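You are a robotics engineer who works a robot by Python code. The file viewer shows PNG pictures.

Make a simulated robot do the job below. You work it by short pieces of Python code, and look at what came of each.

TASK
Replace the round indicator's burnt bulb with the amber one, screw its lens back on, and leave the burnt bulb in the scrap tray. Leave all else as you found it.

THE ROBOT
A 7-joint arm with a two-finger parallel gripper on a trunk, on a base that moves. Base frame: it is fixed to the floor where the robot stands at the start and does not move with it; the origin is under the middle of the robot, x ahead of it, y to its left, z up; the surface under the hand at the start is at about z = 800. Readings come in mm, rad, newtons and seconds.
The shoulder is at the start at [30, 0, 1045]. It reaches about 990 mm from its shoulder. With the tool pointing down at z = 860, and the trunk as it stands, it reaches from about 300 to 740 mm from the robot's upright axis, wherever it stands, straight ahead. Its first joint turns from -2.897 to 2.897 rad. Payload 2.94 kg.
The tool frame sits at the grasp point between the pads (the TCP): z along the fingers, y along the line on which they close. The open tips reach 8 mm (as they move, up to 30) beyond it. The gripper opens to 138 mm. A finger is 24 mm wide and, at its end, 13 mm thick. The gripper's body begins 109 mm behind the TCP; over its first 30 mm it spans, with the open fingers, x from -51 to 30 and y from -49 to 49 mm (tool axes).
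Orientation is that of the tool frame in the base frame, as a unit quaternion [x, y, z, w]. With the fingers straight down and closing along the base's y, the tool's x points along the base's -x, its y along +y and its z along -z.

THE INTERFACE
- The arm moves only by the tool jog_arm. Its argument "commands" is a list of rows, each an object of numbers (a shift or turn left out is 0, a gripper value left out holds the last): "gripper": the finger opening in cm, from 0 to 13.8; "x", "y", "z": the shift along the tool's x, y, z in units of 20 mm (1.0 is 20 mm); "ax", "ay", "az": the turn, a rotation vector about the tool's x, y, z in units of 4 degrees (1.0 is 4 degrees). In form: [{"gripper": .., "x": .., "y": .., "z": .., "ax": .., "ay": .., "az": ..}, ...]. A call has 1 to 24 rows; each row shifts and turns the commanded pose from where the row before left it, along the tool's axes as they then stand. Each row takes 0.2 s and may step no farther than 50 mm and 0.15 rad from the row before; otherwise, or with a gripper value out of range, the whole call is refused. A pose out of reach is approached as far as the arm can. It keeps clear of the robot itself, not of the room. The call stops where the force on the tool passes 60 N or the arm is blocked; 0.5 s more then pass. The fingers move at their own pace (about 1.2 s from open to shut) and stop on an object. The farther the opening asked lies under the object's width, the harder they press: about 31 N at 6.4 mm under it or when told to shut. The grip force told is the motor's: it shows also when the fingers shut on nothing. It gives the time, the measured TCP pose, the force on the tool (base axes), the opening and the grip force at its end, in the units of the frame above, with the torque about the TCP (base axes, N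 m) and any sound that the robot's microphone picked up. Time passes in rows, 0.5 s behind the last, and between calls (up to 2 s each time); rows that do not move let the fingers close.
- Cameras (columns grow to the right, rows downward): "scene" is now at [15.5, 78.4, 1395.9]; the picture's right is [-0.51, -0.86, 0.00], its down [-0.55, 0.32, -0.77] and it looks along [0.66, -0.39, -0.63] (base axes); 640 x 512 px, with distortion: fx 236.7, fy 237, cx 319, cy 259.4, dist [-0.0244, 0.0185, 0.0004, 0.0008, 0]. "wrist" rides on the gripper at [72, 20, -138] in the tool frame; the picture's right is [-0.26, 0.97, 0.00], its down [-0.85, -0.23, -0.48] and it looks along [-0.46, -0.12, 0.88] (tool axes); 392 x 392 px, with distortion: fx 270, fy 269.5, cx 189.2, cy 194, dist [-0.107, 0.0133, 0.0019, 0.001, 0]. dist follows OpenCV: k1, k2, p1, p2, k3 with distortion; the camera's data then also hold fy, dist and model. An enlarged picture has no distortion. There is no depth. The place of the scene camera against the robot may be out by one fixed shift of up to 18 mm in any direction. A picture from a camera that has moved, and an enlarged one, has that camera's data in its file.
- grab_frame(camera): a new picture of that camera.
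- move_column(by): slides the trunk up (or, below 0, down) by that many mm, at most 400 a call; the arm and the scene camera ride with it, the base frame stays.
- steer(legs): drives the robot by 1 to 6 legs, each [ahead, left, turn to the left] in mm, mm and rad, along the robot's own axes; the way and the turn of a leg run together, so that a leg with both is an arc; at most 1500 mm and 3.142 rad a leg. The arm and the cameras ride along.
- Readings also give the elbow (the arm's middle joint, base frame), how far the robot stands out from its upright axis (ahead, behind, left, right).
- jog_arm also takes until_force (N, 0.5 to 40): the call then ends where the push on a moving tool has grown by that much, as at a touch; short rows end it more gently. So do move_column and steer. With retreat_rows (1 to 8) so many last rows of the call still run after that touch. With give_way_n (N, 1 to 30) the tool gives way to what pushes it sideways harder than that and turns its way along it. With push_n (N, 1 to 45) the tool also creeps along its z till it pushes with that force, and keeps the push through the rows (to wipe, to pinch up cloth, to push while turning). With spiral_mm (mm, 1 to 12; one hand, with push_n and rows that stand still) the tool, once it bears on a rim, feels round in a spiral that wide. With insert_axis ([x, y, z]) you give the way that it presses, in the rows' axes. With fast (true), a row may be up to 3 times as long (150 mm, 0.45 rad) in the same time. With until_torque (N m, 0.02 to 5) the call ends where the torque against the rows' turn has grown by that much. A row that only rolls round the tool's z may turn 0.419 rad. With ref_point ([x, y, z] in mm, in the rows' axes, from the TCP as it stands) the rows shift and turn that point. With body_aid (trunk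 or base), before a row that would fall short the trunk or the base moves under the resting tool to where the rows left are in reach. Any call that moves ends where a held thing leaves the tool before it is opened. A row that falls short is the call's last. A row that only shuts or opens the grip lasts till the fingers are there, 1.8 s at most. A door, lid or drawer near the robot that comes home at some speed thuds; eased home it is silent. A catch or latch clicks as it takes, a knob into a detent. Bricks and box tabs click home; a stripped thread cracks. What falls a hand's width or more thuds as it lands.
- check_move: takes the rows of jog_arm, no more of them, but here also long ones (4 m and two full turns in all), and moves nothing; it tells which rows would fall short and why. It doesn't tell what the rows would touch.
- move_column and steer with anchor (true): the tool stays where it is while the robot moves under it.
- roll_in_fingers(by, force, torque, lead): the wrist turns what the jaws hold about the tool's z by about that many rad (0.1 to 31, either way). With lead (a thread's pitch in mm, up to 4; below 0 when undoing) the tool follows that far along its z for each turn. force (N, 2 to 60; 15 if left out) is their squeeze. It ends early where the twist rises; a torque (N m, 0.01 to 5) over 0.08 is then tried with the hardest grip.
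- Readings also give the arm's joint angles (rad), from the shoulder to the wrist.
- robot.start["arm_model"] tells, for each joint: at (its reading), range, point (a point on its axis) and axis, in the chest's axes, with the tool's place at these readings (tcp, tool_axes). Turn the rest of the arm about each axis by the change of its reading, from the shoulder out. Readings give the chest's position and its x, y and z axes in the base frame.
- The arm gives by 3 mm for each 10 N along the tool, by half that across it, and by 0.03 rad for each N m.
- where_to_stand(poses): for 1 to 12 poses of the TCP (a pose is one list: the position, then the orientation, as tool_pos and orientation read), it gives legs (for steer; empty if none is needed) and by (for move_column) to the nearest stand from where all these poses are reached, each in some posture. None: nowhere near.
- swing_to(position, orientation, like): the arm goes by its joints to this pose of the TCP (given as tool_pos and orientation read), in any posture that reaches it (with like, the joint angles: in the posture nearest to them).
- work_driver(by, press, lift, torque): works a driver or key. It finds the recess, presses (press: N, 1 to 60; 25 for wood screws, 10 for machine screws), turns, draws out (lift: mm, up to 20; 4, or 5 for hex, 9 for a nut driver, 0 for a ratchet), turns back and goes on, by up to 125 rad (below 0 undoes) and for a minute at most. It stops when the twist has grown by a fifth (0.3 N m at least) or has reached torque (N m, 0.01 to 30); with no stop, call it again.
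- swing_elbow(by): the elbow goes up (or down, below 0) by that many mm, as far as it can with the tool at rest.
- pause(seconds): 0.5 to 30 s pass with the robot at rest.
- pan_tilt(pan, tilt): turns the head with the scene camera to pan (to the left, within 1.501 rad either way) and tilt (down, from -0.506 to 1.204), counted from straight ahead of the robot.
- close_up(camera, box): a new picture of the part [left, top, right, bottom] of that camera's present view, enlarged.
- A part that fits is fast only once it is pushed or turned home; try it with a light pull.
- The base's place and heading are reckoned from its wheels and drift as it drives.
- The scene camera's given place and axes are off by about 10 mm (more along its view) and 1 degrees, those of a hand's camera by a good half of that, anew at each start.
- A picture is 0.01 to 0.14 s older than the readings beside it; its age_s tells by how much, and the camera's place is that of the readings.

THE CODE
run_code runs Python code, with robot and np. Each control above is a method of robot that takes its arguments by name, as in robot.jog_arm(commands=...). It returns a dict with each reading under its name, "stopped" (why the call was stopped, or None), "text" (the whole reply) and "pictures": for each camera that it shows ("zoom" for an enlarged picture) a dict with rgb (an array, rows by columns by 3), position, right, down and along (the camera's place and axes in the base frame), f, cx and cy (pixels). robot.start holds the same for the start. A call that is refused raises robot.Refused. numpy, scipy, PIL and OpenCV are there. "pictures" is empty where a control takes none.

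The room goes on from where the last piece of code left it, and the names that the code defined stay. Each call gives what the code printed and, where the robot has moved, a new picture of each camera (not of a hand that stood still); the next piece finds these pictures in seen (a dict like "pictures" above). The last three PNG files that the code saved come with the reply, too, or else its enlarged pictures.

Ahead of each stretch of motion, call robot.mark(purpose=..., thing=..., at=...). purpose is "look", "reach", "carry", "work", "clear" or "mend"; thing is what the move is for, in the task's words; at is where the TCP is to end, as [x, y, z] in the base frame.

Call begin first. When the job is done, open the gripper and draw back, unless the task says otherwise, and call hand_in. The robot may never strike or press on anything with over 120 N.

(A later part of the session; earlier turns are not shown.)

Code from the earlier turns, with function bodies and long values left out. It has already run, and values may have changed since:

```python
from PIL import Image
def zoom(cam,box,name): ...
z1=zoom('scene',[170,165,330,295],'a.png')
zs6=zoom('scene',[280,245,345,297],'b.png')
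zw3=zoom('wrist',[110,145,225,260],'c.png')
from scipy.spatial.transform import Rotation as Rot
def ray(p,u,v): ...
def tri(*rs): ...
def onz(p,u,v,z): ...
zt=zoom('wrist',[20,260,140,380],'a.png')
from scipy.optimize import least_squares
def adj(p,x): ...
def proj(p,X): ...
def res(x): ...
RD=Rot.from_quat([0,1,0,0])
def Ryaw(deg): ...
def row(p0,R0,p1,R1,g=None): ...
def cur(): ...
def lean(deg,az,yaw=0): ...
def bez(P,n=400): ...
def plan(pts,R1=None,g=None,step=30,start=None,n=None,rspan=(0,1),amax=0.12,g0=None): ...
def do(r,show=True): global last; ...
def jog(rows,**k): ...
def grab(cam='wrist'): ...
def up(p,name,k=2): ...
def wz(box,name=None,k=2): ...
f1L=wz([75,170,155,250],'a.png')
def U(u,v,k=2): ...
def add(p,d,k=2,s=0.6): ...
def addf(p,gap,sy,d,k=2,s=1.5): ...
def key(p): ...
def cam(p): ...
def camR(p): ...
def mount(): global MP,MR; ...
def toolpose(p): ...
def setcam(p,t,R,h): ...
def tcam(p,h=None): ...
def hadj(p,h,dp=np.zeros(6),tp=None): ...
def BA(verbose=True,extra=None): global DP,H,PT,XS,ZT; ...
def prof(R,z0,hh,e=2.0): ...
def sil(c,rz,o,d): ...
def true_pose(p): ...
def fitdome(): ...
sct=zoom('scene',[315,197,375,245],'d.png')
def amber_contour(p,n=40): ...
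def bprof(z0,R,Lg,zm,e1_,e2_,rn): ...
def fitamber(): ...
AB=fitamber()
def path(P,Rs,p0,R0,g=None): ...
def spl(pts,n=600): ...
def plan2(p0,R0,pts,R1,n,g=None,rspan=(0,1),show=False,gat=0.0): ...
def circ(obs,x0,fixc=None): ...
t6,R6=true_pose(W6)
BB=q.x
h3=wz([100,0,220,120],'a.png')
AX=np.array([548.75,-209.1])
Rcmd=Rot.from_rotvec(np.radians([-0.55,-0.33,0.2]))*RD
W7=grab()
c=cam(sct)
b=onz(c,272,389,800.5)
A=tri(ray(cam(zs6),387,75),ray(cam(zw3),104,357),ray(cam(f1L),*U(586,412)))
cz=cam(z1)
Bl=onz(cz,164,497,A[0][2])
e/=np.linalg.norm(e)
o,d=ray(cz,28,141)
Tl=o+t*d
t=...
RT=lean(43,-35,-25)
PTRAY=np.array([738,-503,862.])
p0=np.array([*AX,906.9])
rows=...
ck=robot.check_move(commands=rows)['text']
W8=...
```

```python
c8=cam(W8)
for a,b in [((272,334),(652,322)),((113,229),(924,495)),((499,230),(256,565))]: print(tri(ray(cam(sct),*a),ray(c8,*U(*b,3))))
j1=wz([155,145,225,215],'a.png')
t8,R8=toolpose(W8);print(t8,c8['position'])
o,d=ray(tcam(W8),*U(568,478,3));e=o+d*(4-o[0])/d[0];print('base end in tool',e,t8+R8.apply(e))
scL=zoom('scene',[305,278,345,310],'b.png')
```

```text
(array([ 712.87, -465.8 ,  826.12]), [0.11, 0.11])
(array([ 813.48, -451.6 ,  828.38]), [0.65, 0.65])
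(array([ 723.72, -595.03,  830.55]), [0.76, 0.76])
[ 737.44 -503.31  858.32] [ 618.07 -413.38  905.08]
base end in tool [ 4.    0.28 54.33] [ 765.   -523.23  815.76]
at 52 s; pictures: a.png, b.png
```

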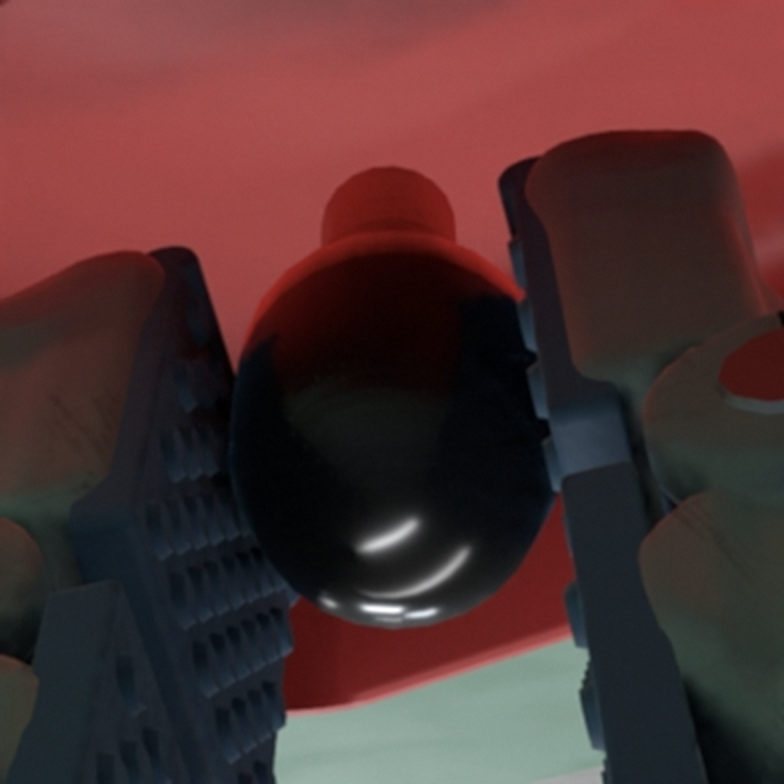

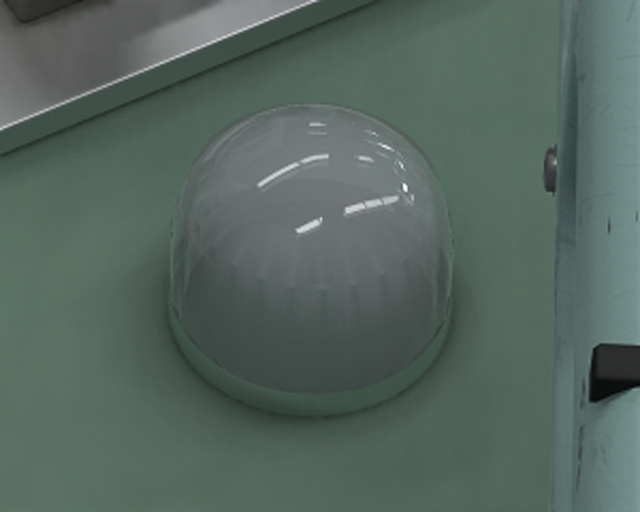

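```python
P=[PTRAY+[0,0,-d] for d in (3,6,8.5,10.5,12,13)]
r=jog(path(P,[RT]*6,PTRAY,RT),until_force=2.5)
stopT=r['stopped']
robot.mark(purpose='clear',thing="the burnt bulb",at=[738,-503,846])
r=jog([dict(gripper=3.4)])
W9=grab();j2=wz([110,90,290,270],'a.png')
```

```text
t: 53.6
tool_pos: [736.1, -503.8, 846.2]
orientation: [0.202, 0.909, -0.141, 0.337]
contact_force: [0.1, -1.1, -0.2]
wrist_torque: [0.03, 0.01, -0.02]
finger_gap: 19.2
grasp_force: 14.4
joint angles: [0.614, 1.187, -0.016, 0.778, 0.038, 0.429, -0.206]
elbow: [312.7, -200.7, 1148.0]
joints allow a turn about the tool's z of: [3.665, -3.316]
robot x, y, heading: [1.5, 1.6, 0.0]
chest position: [-0.8, -1.3, 1046.6]
t: 54.4
tool_pos: [736.1, -503.8, 846.2]
orientation: [0.202, 0.909, -0.141, 0.337]
contact_force: [-0.6, 0.5, -0.1]
mean force: [-0.06, -0.29, 0.27]
wrist_torque: [-0.01, -0.02, -0.03]
finger_gap: 34.0
grasp_force: 0.1
joint angles: [0.614, 1.187, -0.016, 0.778, 0.038, 0.429, -0.206]
elbow: [312.7, -200.7, 1148.0]
joints allow a turn about the tool's z of: [3.665, -3.316]
robot x, y, heading: [1.5, 1.6, 0.0]
chest position: [-0.8, -1.3, 1046.6]
at 54 s; pictures: scene, wrist, a.png
```

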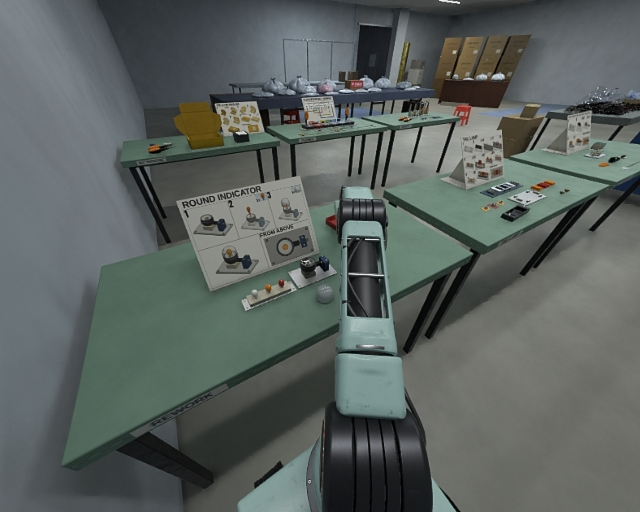

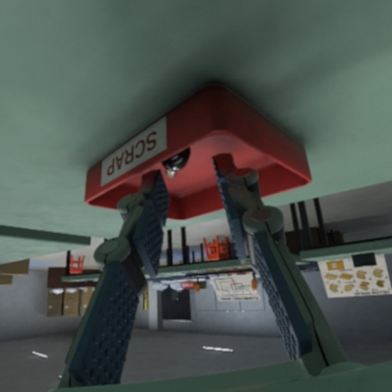

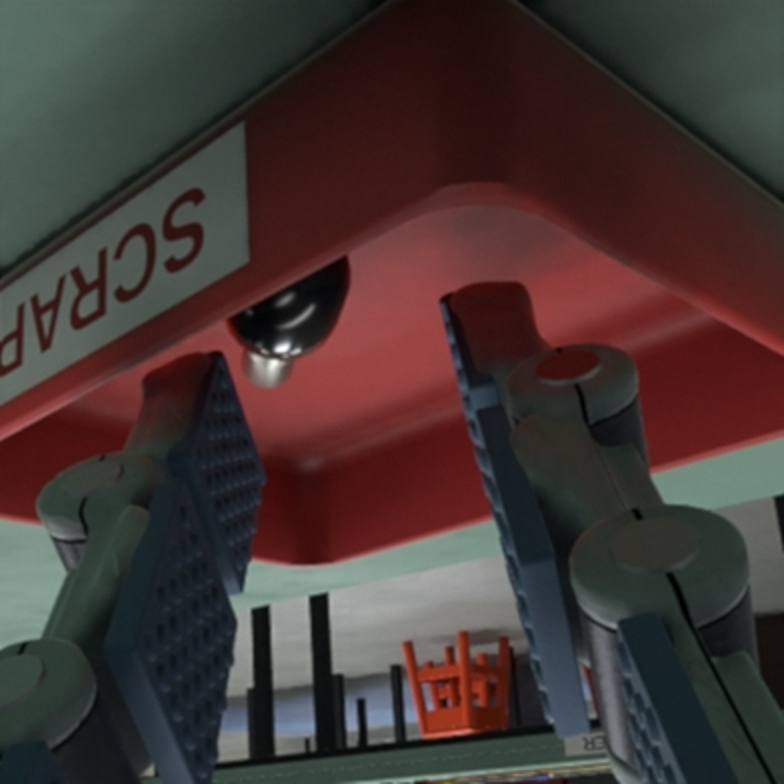

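```python
AMB=np.array([531.68,-53.79])
p0=PTRAY+[0,0,-13]
rows=plan2(p0,RT,[[722,-493,900],[590,-420,935],[545,-290,935],[535,-150,930],[*AMB,925],[*AMB,890],[*AMB,858]],RD,22,rspan=(0.18,0.7),show=True)
ck=robot.check_move(commands=rows)['text'];print(ck)
if 'every row' in ck:
    robot.mark(purpose='reach',thing="the amber bulb",at=[531.7,-53.8,857.5])
    r=jog(rows);CMD=np.array([*AMB,858])
    W10=grab();k1=wz([130,115,250,235],'a.png');sc11=zoom('scene',[245,262,295,302],'b.png');k2=wz([0,60,200,260],'c.png',3);print(toolpose(W10)[0])
```

```text
[[ 738.   -503.    849.      0.  ]
 [ 733.67 -500.36  860.25    0.  ]
 [ 725.58 -495.59  874.29    0.  ]
 [ 712.56 -488.11  888.96    0.  ]
 [ 694.42 -477.88  902.12    0.  ]
 [ 671.87 -465.3   912.55    0.06]
 [ 646.06 -450.69  920.1     0.14]
 [ 619.98 -431.75  926.5     0.23]
 [ 596.08 -407.14  931.54    0.33]
 [ 576.72 -376.9   934.46    0.43]
 [ 563.33 -342.45  934.98    0.53]
 [ 553.28 -306.37  934.66    0.64]
 [ 545.85 -269.66  933.97    0.74]
 [ 541.08 -232.98  932.94    0.83]
 [ 538.41 -197.01  931.66    0.91]
 [ 536.23 -162.38  930.29    0.98]
 [ 534.48 -129.56  928.85    1.  ]
 [ 533.24  -99.    927.33    1.  ]
 [ 532.29  -71.5   923.21    1.  ]
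 [ 531.68  -53.82  908.3     1.  ]
 [ 531.68  -53.79  887.27    1.  ]
 [ 531.68  -53.79  870.35    1.  ]
 [ 531.68  -53.79  858.      1.  ]]
every row is in reach
t: 59.4
tool_pos: [530.7, -52.7, 859.4]
orientation: [0.003, 1.0, 0.002, 0.0]
contact_force: [-0.5, 0.1, 0.2]
wrist_torque: [0.02, 0.02, 0.02]
finger_gap: 34.0
grasp_force: 0.1
joint angles: [0.244, 0.557, 0.182, 1.737, -0.12, 0.86, -0.007]
elbow: [245.5, -45.6, 1336.7]
joints allow a turn about the tool's z of: [3.84, -3.665]
robot x, y, heading: [1.5, 1.6, 0.0]
chest position: [-0.7, -1.3, 1046.9]
[531.2  -52.29 859.76]
at 59 s; pictures: scene, wrist, a.png, b.png, c.png
```

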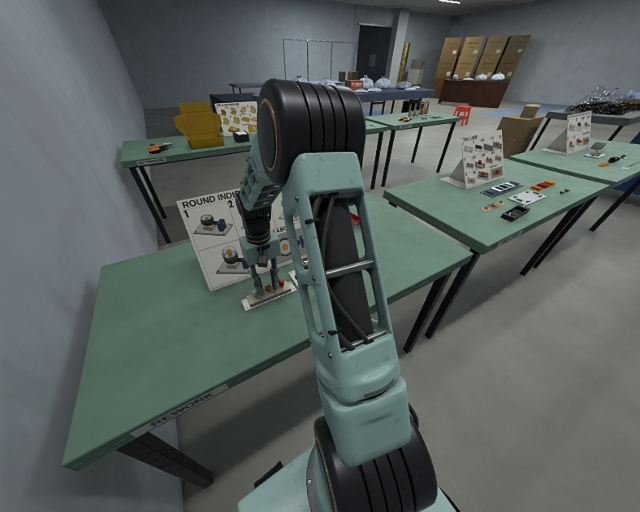

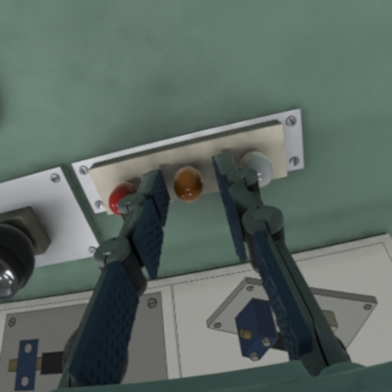

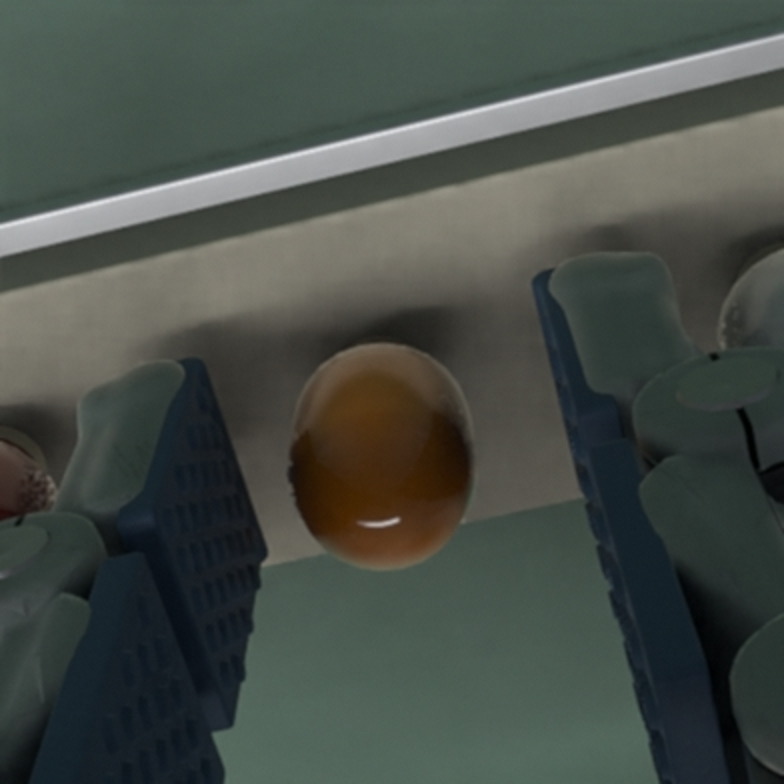

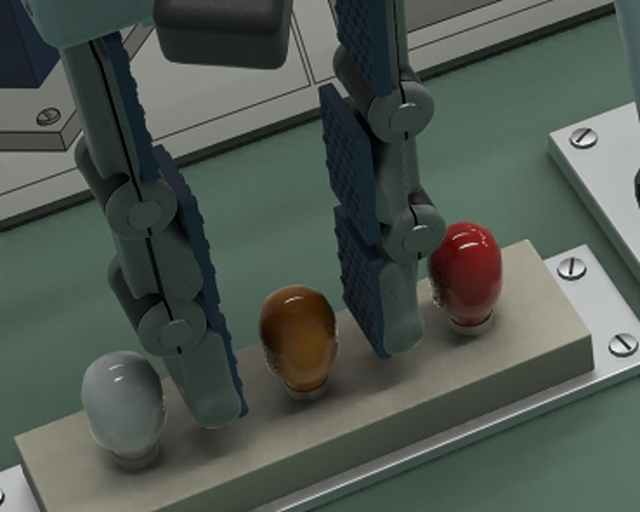

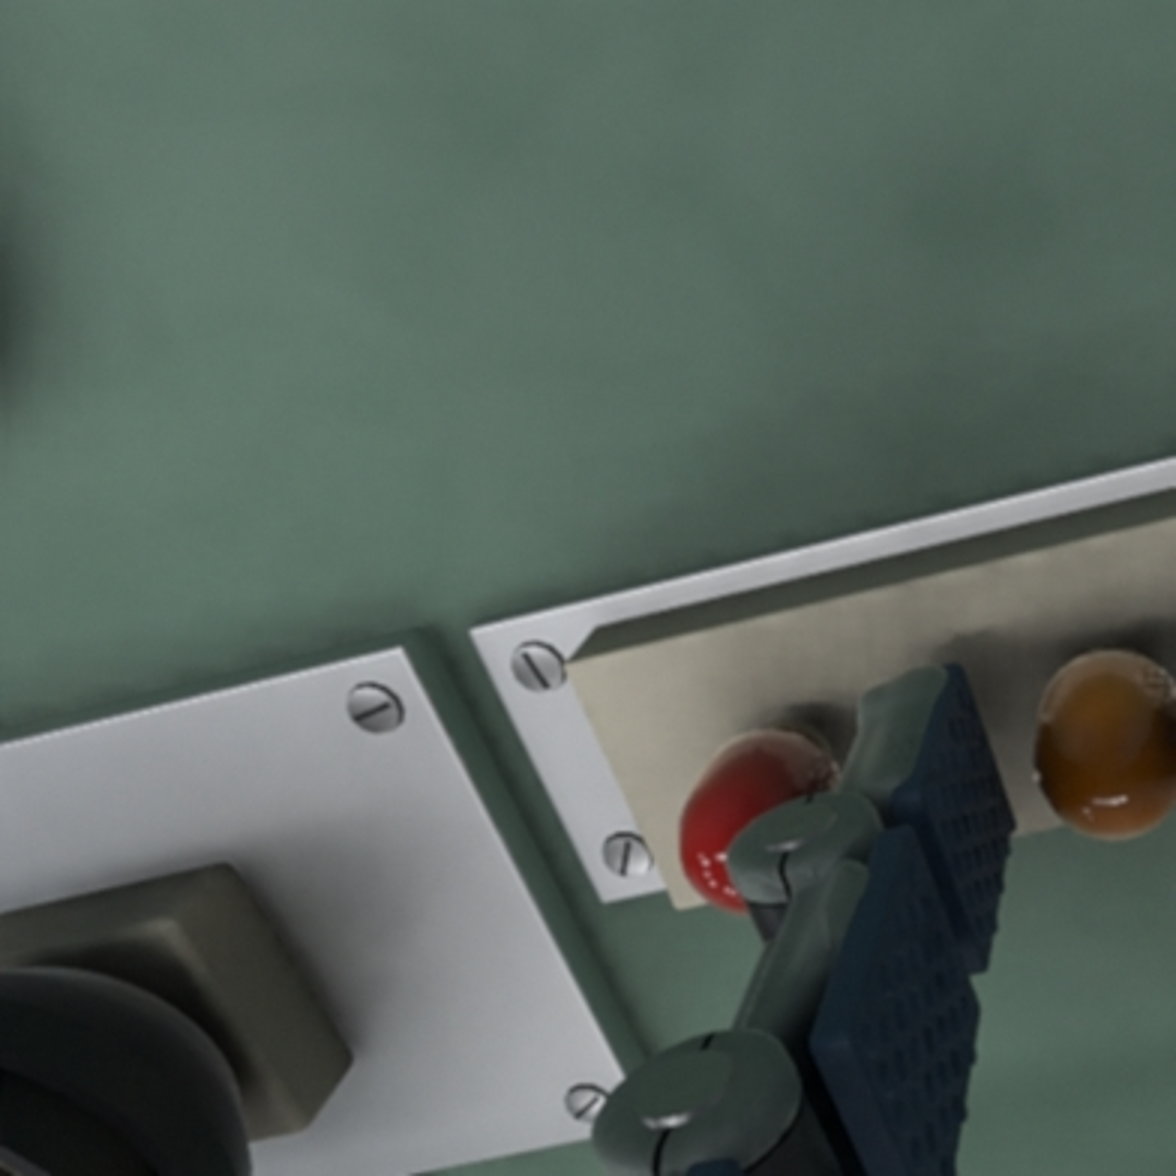

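```python
add(k2,{'c_nl':(403,646),'s_nl':(374,707),'r2':(538,665),'r1':(627,855)},3,0.5)
add(sc11,{'s_fl':(583.5,137),'r1':(571,268),'r2':(623,344)},1,1)
s=BA(verbose=False);t10,R10=true_pose(W10);print(t10,np.degrees((R10*RD.inv()).as_rotvec()))
ao=[(k1,[(290,470),(300,520),(335,558),(385,571),(430,558),(464,518),(475,460),(466,400),(430,354),(380,341),(330,355),(298,405)],2),(sc11,[(260,325),(266,300),(280,288),(297,284),(318,289),(333,305),(338,330)],1)]
rays=[ray(cam(p),*U(*uv,k)) for p,l,k in ao for uv in l]
q=least_squares(lambda x:[sil(x[:2],bprof(x[2],x[3],*AB[4:]),*r) for r in rays],[*AMB,818,9.5]);print(q.x,q.x[2]+AB[4],q.fun)
print('in tool',R10.inv().apply([*q.x[:2],q.x[2]+18]-t10),'burnt was',R6.inv().apply([*BB[:2],BB[2]+18]-t6))
```

```text
[530.89 -52.33 859.56] [ 0.26  0.01 -0.3 ]
[531.13 -53.75 818.79   9.86] 848.2544005775919 [-0.63 -0.13  0.37  0.62  0.51 -0.07 -0.37  0.04  0.51  0.29  0.48 -0.39 -0.7  -0.37 -0.04  0.02  0.    0.1  -0.08]
in tool [-0.25 -1.53 22.76] burnt was [ 0.4   0.37 22.31]
at 59 s; pictures: none, as the robot has not moved
```

```python
tgt=CMD+[0.4,-1.4,-1.8]
r=jog([row(CMD,RD,tgt,RD,25),dict(gripper=1.47),dict()]);CMD=tgt
W11=grab();l1=wz([155,145,225,215]);TG=toolpose(W11)[0];print(TG)
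if 17<r['finger_gap']<21 and np.linalg.norm(r['contact_force'])<6:
    robot.mark(purpose='carry',thing="the amber bulb",at=[548.8,-209.1,920])
    end=np.array([*AX,920.])
    rows=plan2(CMD,RD,[[*CMD[:2],900],[*CMD[:2],940],[*AX,942],end],RD,15,show=True)
    r=jog(rows);CMD=end
    W12=grab();m1=wz([155,130,225,200],'a.png');sc12=zoom('scene',[288,245,330,279],'b.png');m2=wz([55,60,295,300],'c.png',3);print(toolpose(W12)[0])
```

```text
t: 60.3
tool_pos: [530.7, -54.4, 856.1]
orientation: [0.003, 1.0, 0.003, 0.0]
contact_force: [-0.2, -0.1, 0.2]
mean force: [0.27, -0.42, 0.45]
wrist_torque: [0.02, 0.0, -0.01]
finger_gap: 19.2
grasp_force: 16.6
joint angles: [0.248, 0.56, 0.18, 1.737, -0.12, 0.857, -0.012]
elbow: [243.5, -49.5, 1331.6]
joints allow a turn about the tool's z of: [3.84, -3.665]
robot x, y, heading: [1.5, 1.6, 0.0]
chest position: [-0.8, -1.3, 1046.9]
[530.72 -54.59 856.46]
[[ 532.08  -55.19  856.2     0.  ]
 [ 532.08  -55.19  863.61    0.05]
 [ 532.08  -55.19  874.53    0.1 ]
 [ 532.08  -55.19  888.44    0.16]
 [ 532.08  -55.19  904.78    0.23]
 [ 532.13  -55.65  922.96    0.3 ]
 [ 533.77  -70.8   934.16    0.38]
 [ 535.92  -90.62  938.39    0.46]
 [ 538.13 -111.08  940.29    0.54]
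 [ 540.33 -131.35  940.99    0.62]
 [ 542.44 -150.82  940.87    0.7 ]
 [ 544.4  -168.91  939.79    0.77]
 [ 546.14 -184.98  937.42    0.84]
 [ 547.57 -198.16  933.32    0.9 ]
 [ 548.5  -206.81  926.9     0.95]
 [ 548.75 -209.1   920.      1.  ]]
t: 63.8
tool_pos: [548.0, -208.6, 920.3]
orientation: [0.003, 1.0, 0.002, 0.0]
contact_force: [-0.3, -0.3, -0.5]
wrist_torque: [0.0, -0.02, 0.01]
finger_gap: 19.2
grasp_force: 16.7
joint angles: [0.473, 0.607, 0.133, 1.443, -0.08, 1.098, -0.323]
elbow: [241.2, -100.8, 1319.4]
joints allow a turn about the tool's z of: [4.014, -3.316]
robot x, y, heading: [1.5, 1.6, 0.0]
chest position: [-0.9, -1.3, 1046.9]
[ 548.14 -208.59  921.08]
at 64 s; pictures: scene, wrist, a.png, b.png, c.png
```

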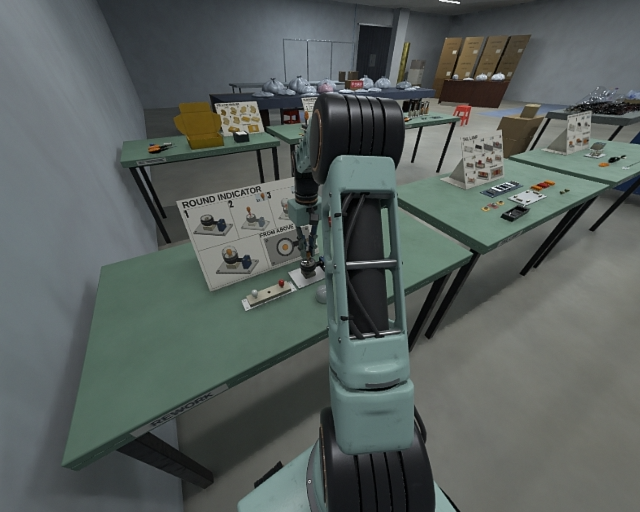

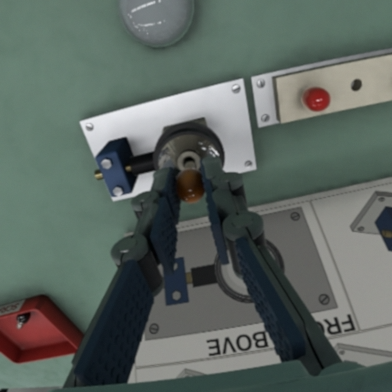

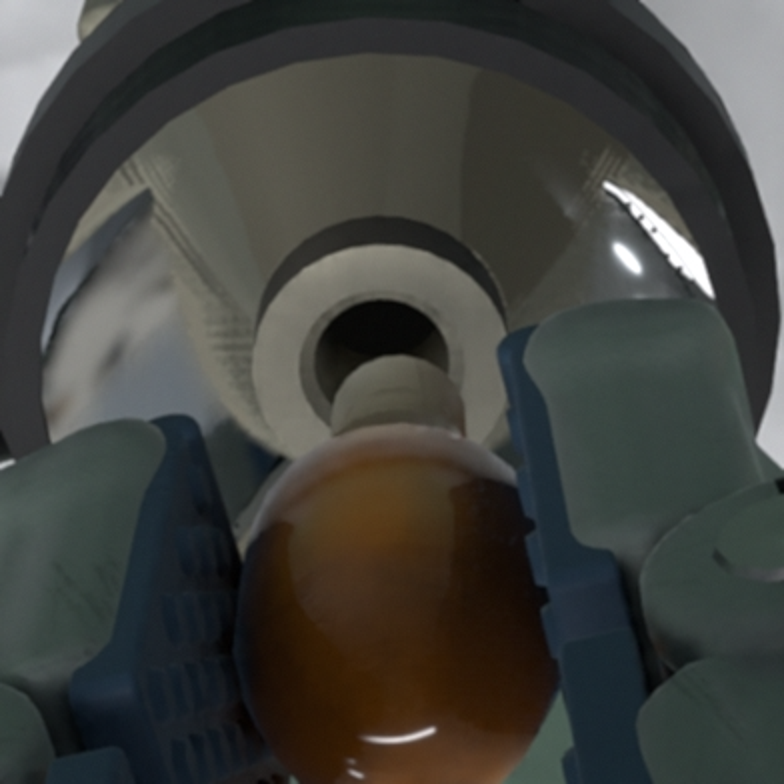

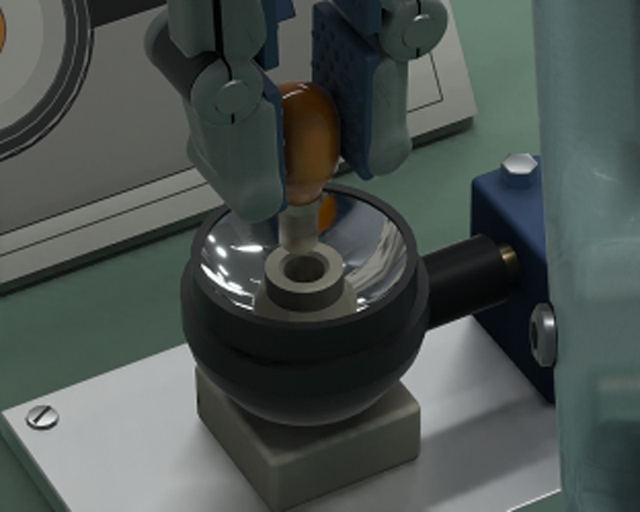

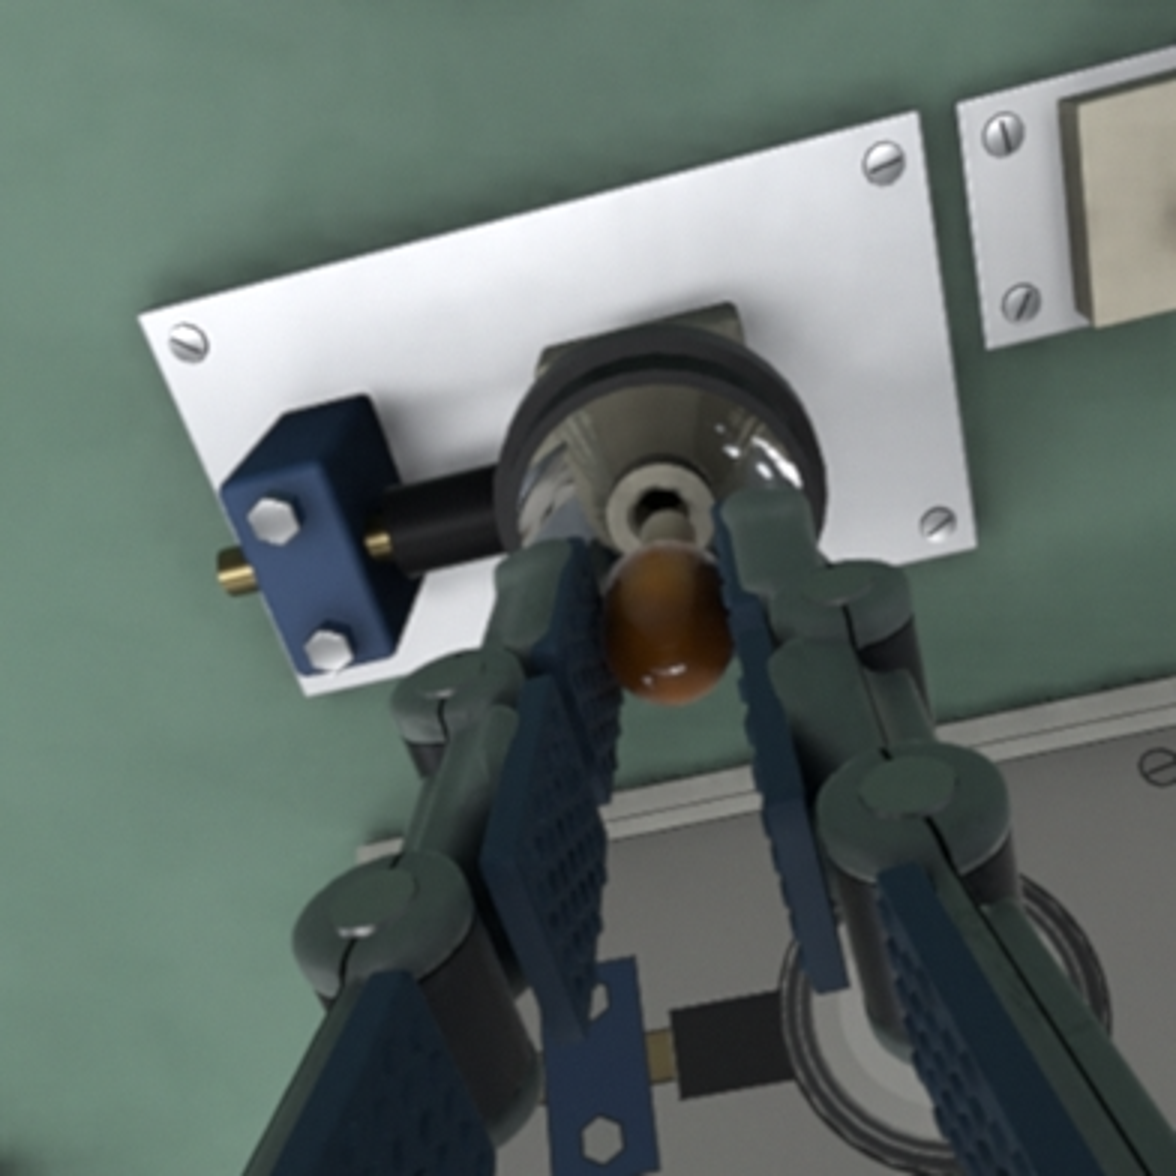

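```python
add(m2,{'s_nl':(883,162),'s_nr':(188,342),'bolt_near':(273,521),'bolt_far':(328,650),'r2':(1003,133),'r1':(1021,302),'c_nr':(137,315),'c_nl':(918,111),'c_fl':(976,546),'s_fl':(937,524),'c_fr':(306,697)},3,0.5)
s=BA(verbose=False);t12,R12=true_pose(W12);print(t12,np.degrees((R12*RD.inv()).as_rotvec()))
im=Image.fromarray((255*(sc12['rgb'][180:320,230:370]/255.)**0.6).astype(np.uint8)).resize((840,840),Image.BICUBIC);im.save('a.png')
so=[(m1,[(251,365),(262,315),(300,270),(345,248),(385,244),(440,258),(485,296),(262,420),(285,452)],2)]
si=[(m1,[(299,370),(310,330),(340,302),(380,291),(420,301),(450,326),(465,370),(312,410)],2)]
bs=[(m1,[(331,415),(340,385),(362,363),(397,354),(430,363),(455,385),(466,415)],2)]
def cz_(obs,z):
    P=np.array([onz(cam(p),*U(*uv,k),z)[:2] for p,l,k in obs for uv in l])
    return least_squares(lambda x:np.hypot(*(P-x[:2]).T)-x[2],[*P.mean(0),5]).x
print(cz_(so,862.3),cz_(si,862.3))
for z in (866,867,868,869,870):print(z,cz_(bs,z))
```

```text
[ 548.39 -208.46  920.69] [ 0.23 -0.02 -0.3 ]
[ 548.89 -209.22    9.08] [ 548.98 -209.1     5.76]
866 [ 551.22 -208.58    4.64]
867 [ 550.81 -208.49    4.61]
868 [ 550.4  -208.39    4.59]
869 [ 549.99 -208.29    4.57]
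870 [ 549.57 -208.2     4.54]
at 64 s; pictures: a.png
```

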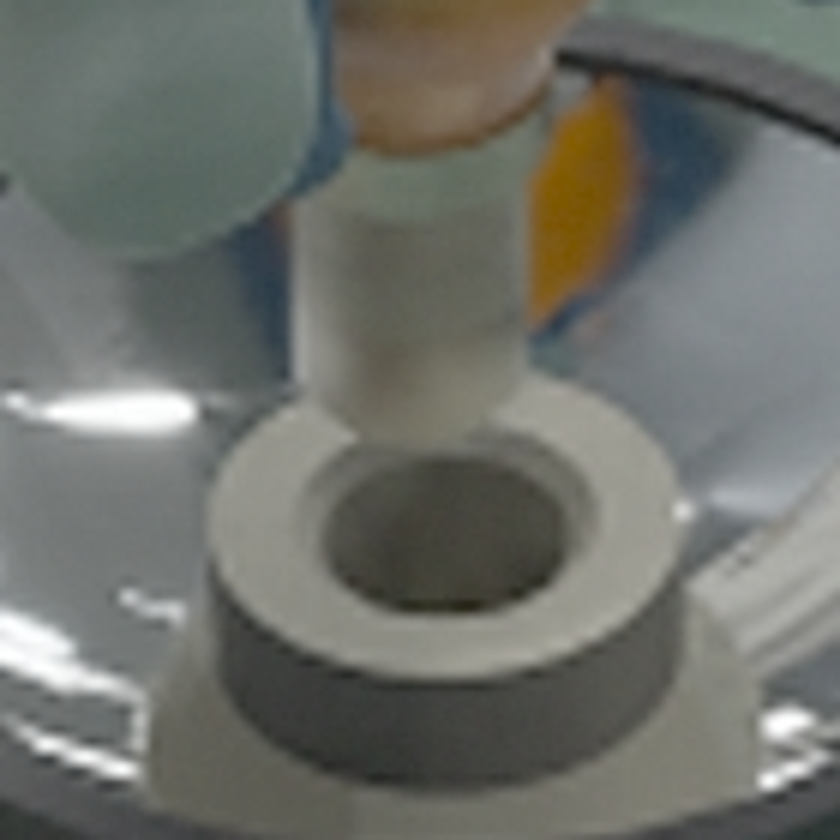

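```python
def C6(l): return [(230+(u+.5)/6-.5,180+(v+.5)/6-.5) for u,v in l]
so2=[(sc12,C6([(207,520),(240,440),(290,400),(560,382),(640,430),(682,520),(640,610),(560,662),(445,681),(330,660),(245,605)]),1)]
bs2=[(sc12,C6([(296,372),(318,412),(360,440),(415,450),(470,438),(508,405),(527,362)]),1)]
a=cz_(so2,862.3);b=cz_(so,862.3);print(a,b)
for z in (868,869,870,871,872):print(z,'scene',cz_(bs2,z)-[*a[:2],0],'wrist',cz_(bs,z)-[*b[:2],0])
```

```text
[ 548.25 -209.13    9.09] [ 548.89 -209.22    9.08]
868 scene [2.24 0.03 4.3 ] wrist [1.5  0.83 4.59]
869 scene [1.21 0.58 4.29] wrist [1.09 0.92 4.57]
870 scene [0.19 1.13 4.29] wrist [0.68 1.02 4.54]
871 scene [-0.84  1.68  4.28] wrist [0.27 1.12 4.52]
872 scene [-1.87  2.24  4.27] wrist [-0.14  1.21  4.49]
at 64 s; pictures: none, as the robot has not moved
```

```python
xy=CMD[:2]+[-0.8,-0.85]
zs=[918,915.5,913,911,909,907,905,903.5,902.3,901.3,900.4,899.6,898.8,898,897.2,896.4]
robot.mark(purpose='work',thing="the amber bulb",at=[548,-209.5,900.3])
r=jog(path([[*xy,z] for z in zs],[RD]*len(zs),CMD,RD),until_force=12)
W13=grab();n1=wz([155,145,225,215],'a.png');sc13=zoom('scene',[285,240,335,280],'b.png');print(toolpose(W13)[0]);up(l1,'c.png')
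```

```text
t: 67.1
tool_pos: [547.3, -208.3, 900.9]
orientation: [0.003, 1.0, 0.001, 0.002]
contact_force: [3.0, 0.7, 9.7]
wrist_torque: [-0.01, -0.04, -0.04]
finger_gap: 19.2
grasp_force: 16.4
joint angles: [0.473, 0.627, 0.129, 1.471, -0.082, 1.047, -0.323]
elbow: [244.9, -106.2, 1317.6]
joints allow a turn about the tool's z of: [4.014, -3.316]
robot x, y, heading: [1.5, 1.6, 0.0]
chest position: [-1.3, -1.0, 1047.0]
heard: snap
[ 547.25 -208.81  901.1 ]
at 67 s; pictures: scene, wrist, a.png, b.png, c.png
```

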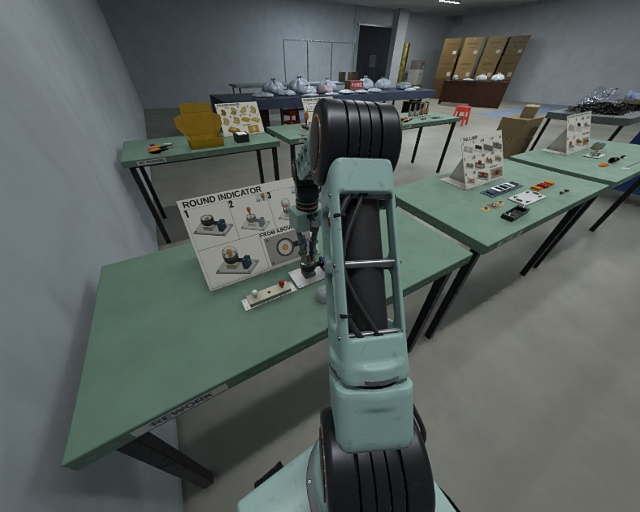

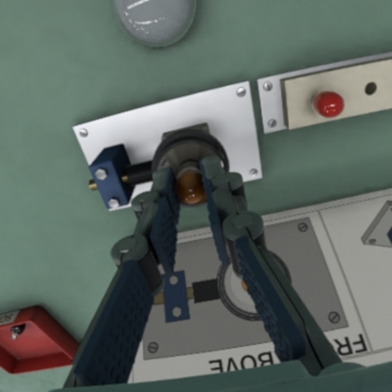

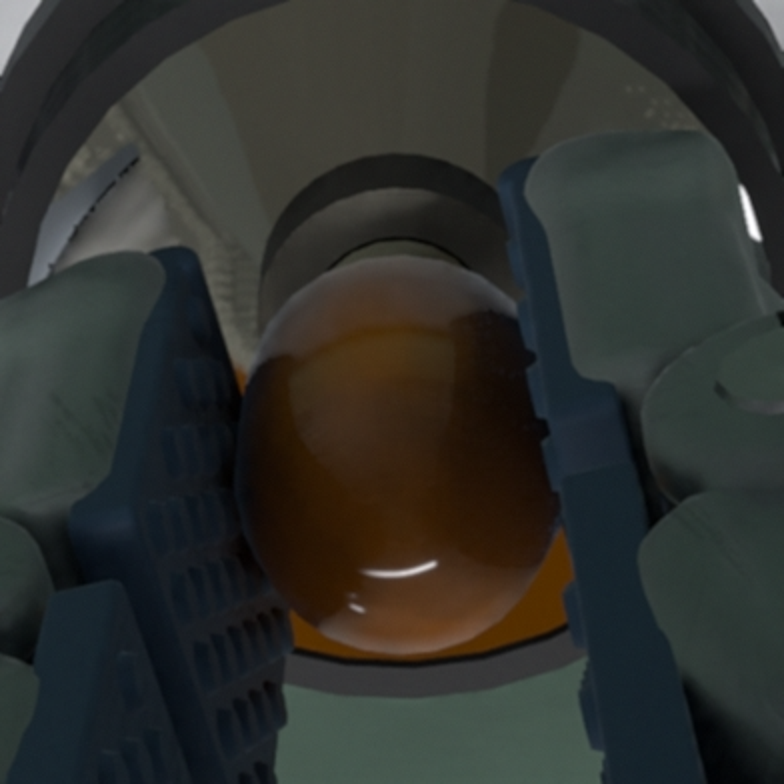

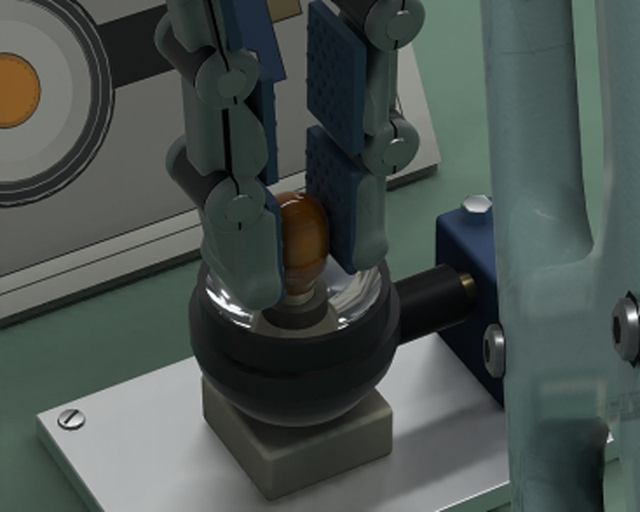

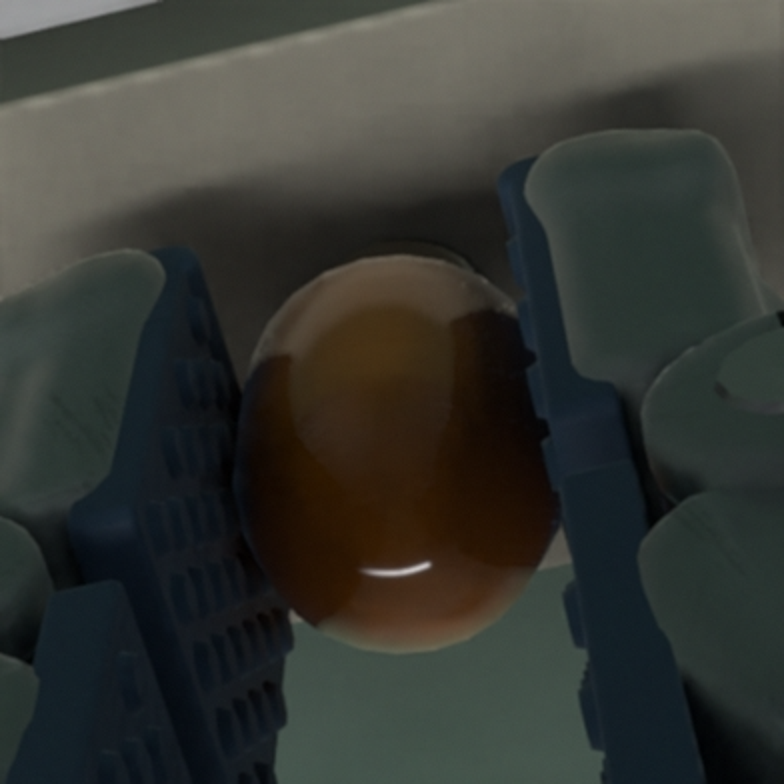

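```python
CMD=np.array([*xy,896.4]);P=[CMD+[0.2,0.05,2],CMD+[0.35,0.1,3.6],CMD+[0.35,0.1,4.4],CMD+[0.35,0.1,4.9]]
robot.mark(purpose='work',thing="the amber bulb",at=[547.8,-209,901.3])
r=jog(path(P,[RD]*4,CMD,RD)+[dict(),dict(),dict()]);CMD=P[-1]
```

```text
t: 68.6
tool_pos: [547.4, -208.4, 900.9]
orientation: [0.002, 1.0, 0.002, 0.001]
contact_force: [2.1, 1.6, 2.7]
mean force: [1.47, 1.73, 2.46]
wrist_torque: [-0.05, -0.07, 0.03]
finger_gap: 19.2
grasp_force: 16.8
joint angles: [0.473, 0.628, 0.129, 1.47, -0.082, 1.051, -0.325]
elbow: [241.9, -105.5, 1320.9]
joints allow a turn about the tool's z of: [4.014, -3.316]
robot x, y, heading: [1.5, 1.6, 0.0]
chest position: [-0.8, -1.1, 1046.9]
at 69 s; pictures: scene, wrist
```

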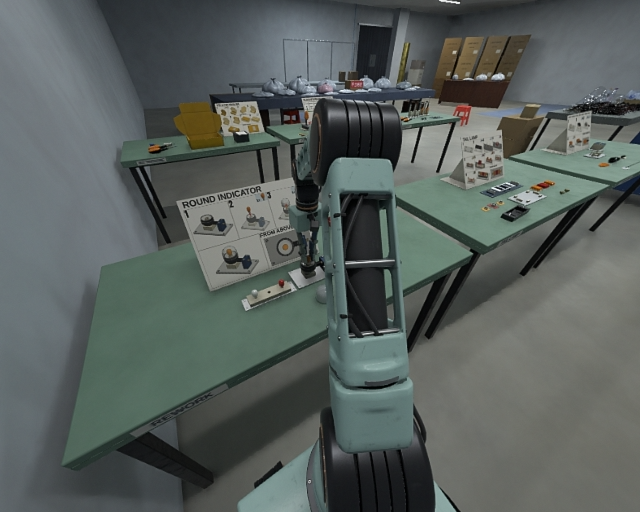

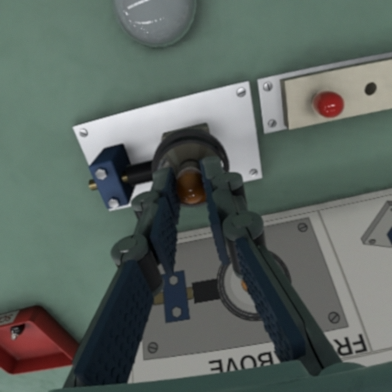

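```python
P=[CMD+np.array([0.2,0.25,1.6])*f for f in (0.35,0.7,1.0)]
r=jog(path(P,[RD]*3,CMD,RD)+[dict(),dict(),dict()]);CMD=P[-1]
sc14=zoom('scene',[285,240,335,280],'b.png')
```

```text
t: 69.9
tool_pos: [547.6, -208.4, 900.9]
orientation: [0.002, 1.0, 0.001, -0.002]
contact_force: [-2.5, 2.0, -1.0]
mean force: [-1.95, 1.76, -1.44]
wrist_torque: [-0.05, 0.05, 0.01]
finger_gap: 19.2
grasp_force: 16.8
joint angles: [0.471, 0.632, 0.127, 1.463, -0.084, 1.058, -0.323]
elbow: [246.0, -103.6, 1317.5]
joints allow a turn about the tool's z of: [4.014, -3.316]
robot x, y, heading: [1.5, 1.6, 0.0]
chest position: [-0.8, -1.2, 1046.9]
at 70 s; pictures: scene, wrist, b.png
```

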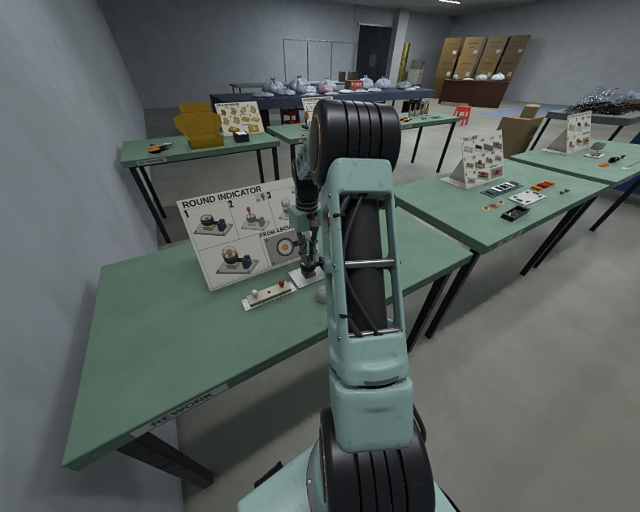

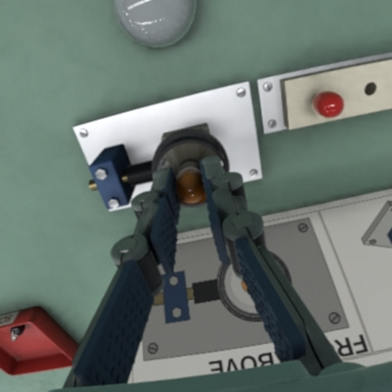

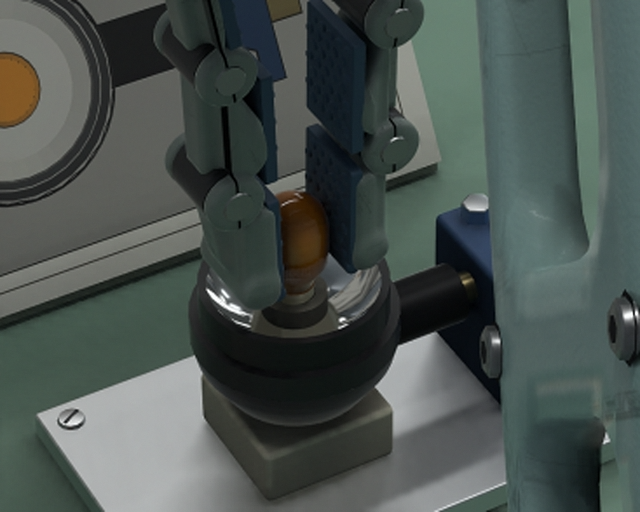

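```python
lo=[(scL,[(170,265),(180,205),(210,148),(260,113),(310,103),(365,115),(415,155),(445,215),(455,270)],1),(h3,[(118,50),(145,130),(205,225),(300,296),(405,321),(500,297),(580,226),(622,130),(636,40)],2)]
rays=[ray(cam(p),*U(*uv,k)) for p,l,k in lo for uv in l]
DM=fitdome()
def lprof(dz):
    r_,z_=prof(*DM[2:]);m=z_>=857;return r_[m],z_[m]+dz
q=least_squares(lambda x:[sil(x[:2],lprof(x[2]),*r) for r in rays],[434,-205,-56]);print(q.x,q.fun);LP=q.x[:2]
if np.linalg.norm(LP-[434.3,-204.6])<3:
    robot.mark(purpose='clear',thing="the amber bulb",at=[548.5,-209.5,935])
    r=jog([dict(gripper=3.6)])
    robot.mark(purpose='reach',thing="the round indicator's lens",at=[*map(float,LP),835])
    end=np.array([*LP,835.])
    rows=plan2(CMD,RD,[[*CMD[:2],922],[*CMD[:2],945],[*LP,940],[*LP,885],end],RD,14,g=76,gat=0.25,show=True)
    r=jog(rows);CMD=end
    W14=grab();o1=wz([125,110,255,240],'a.png');sc15=zoom('scene',[285,240,335,280],'b.png');o2=wz([130,240,280,390],'c.png');print(toolpose(W14)[0])
```

```text
[ 549.21 -209.53   29.69  849.02   47.91    4.37] 896.9334296564659 [-0.31 -0.24 -0.01  0.19 -0.14 -0.39 -0.22 -0.03  0.08 -0.02 -0.04 -0.32 -0.12  0.22  0.38  0.39  0.37  0.15 -0.21 -0.02  0.13  0.14 -0.01 -0.11  0.13 -0.01
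 -0.06 -0.17  0.04  0.26  0.43  0.32 -0.15 -0.35 -0.33  0.09  0.41  0.26 -0.65 -0.78  0.05  0.38]
[ 434.77 -204.92  -57.58] [-0.53 -0.73 -0.45  0.13  0.55  0.23 -0.53 -0.34  0.49 -0.13 -0.11  0.05 -0.09 -0.07  0.12  0.39  0.16  0.27]
t: 70.7
tool_pos: [548.2, -210.6, 902.4]
orientation: [0.002, 1.0, 0.001, -0.002]
contact_force: [0.1, -1.4, 0.4]
mean force: [-0.54, 0.44, -0.29]
wrist_torque: [-0.01, 0.01, 0.01]
finger_gap: 36.1
grasp_force: 0.0
joint angles: [0.471, 0.63, 0.127, 1.459, -0.084, 1.061, -0.321]
elbow: [246.0, -103.6, 1317.5]
joints allow a turn about the tool's z of: [4.014, -3.316]
robot x, y, heading: [1.5, 1.6, 0.0]
chest position: [-0.8, -1.3, 1046.9]
[[ 548.5  -209.6   902.9     0.  ]
 [ 548.5  -209.6   911.15    0.05]
 [ 548.5  -209.6   923.48    0.11]
 [ 545.49 -209.48  938.05    0.18]
 [ 527.69 -208.74  942.29    0.25]
 [ 507.23 -207.9   942.93    0.33]
 [ 485.41 -207.    942.14    0.41]
 [ 463.16 -206.09  938.88    0.5 ]
 [ 442.83 -205.25  929.66    0.59]
 [ 434.77 -204.92  910.26    0.67]
 [ 434.77 -204.92  889.77    0.75]
 [ 434.77 -204.92  871.31    0.82]
 [ 434.77 -204.92  855.58    0.89]
 [ 434.77 -204.92  843.25    0.95]
 [ 434.77 -204.92  835.      1.  ]]
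t: 74.0
tool_pos: [434.7, -204.9, 833.7]
orientation: [0.001, 1.0, 0.001, -0.002]
contact_force: [0.4, -0.9, 0.3]
wrist_torque: [0.0, 0.03, -0.02]
finger_gap: 76.1
grasp_force: 0.1
joint angles: [0.574, 0.489, 0.129, 1.939, -0.089, 0.724, -0.387]
elbow: [198.7, -104.3, 1346.8]
joints allow a turn about the tool's z of: [4.363, -3.491]
robot x, y, heading: [1.5, 1.6, 0.0]
chest position: [-1.0, -0.8, 1045.0]
[ 434.38 -204.59  834.03]
at 74 s; pictures: scene, wrist, a.png, b.png, c.png
```

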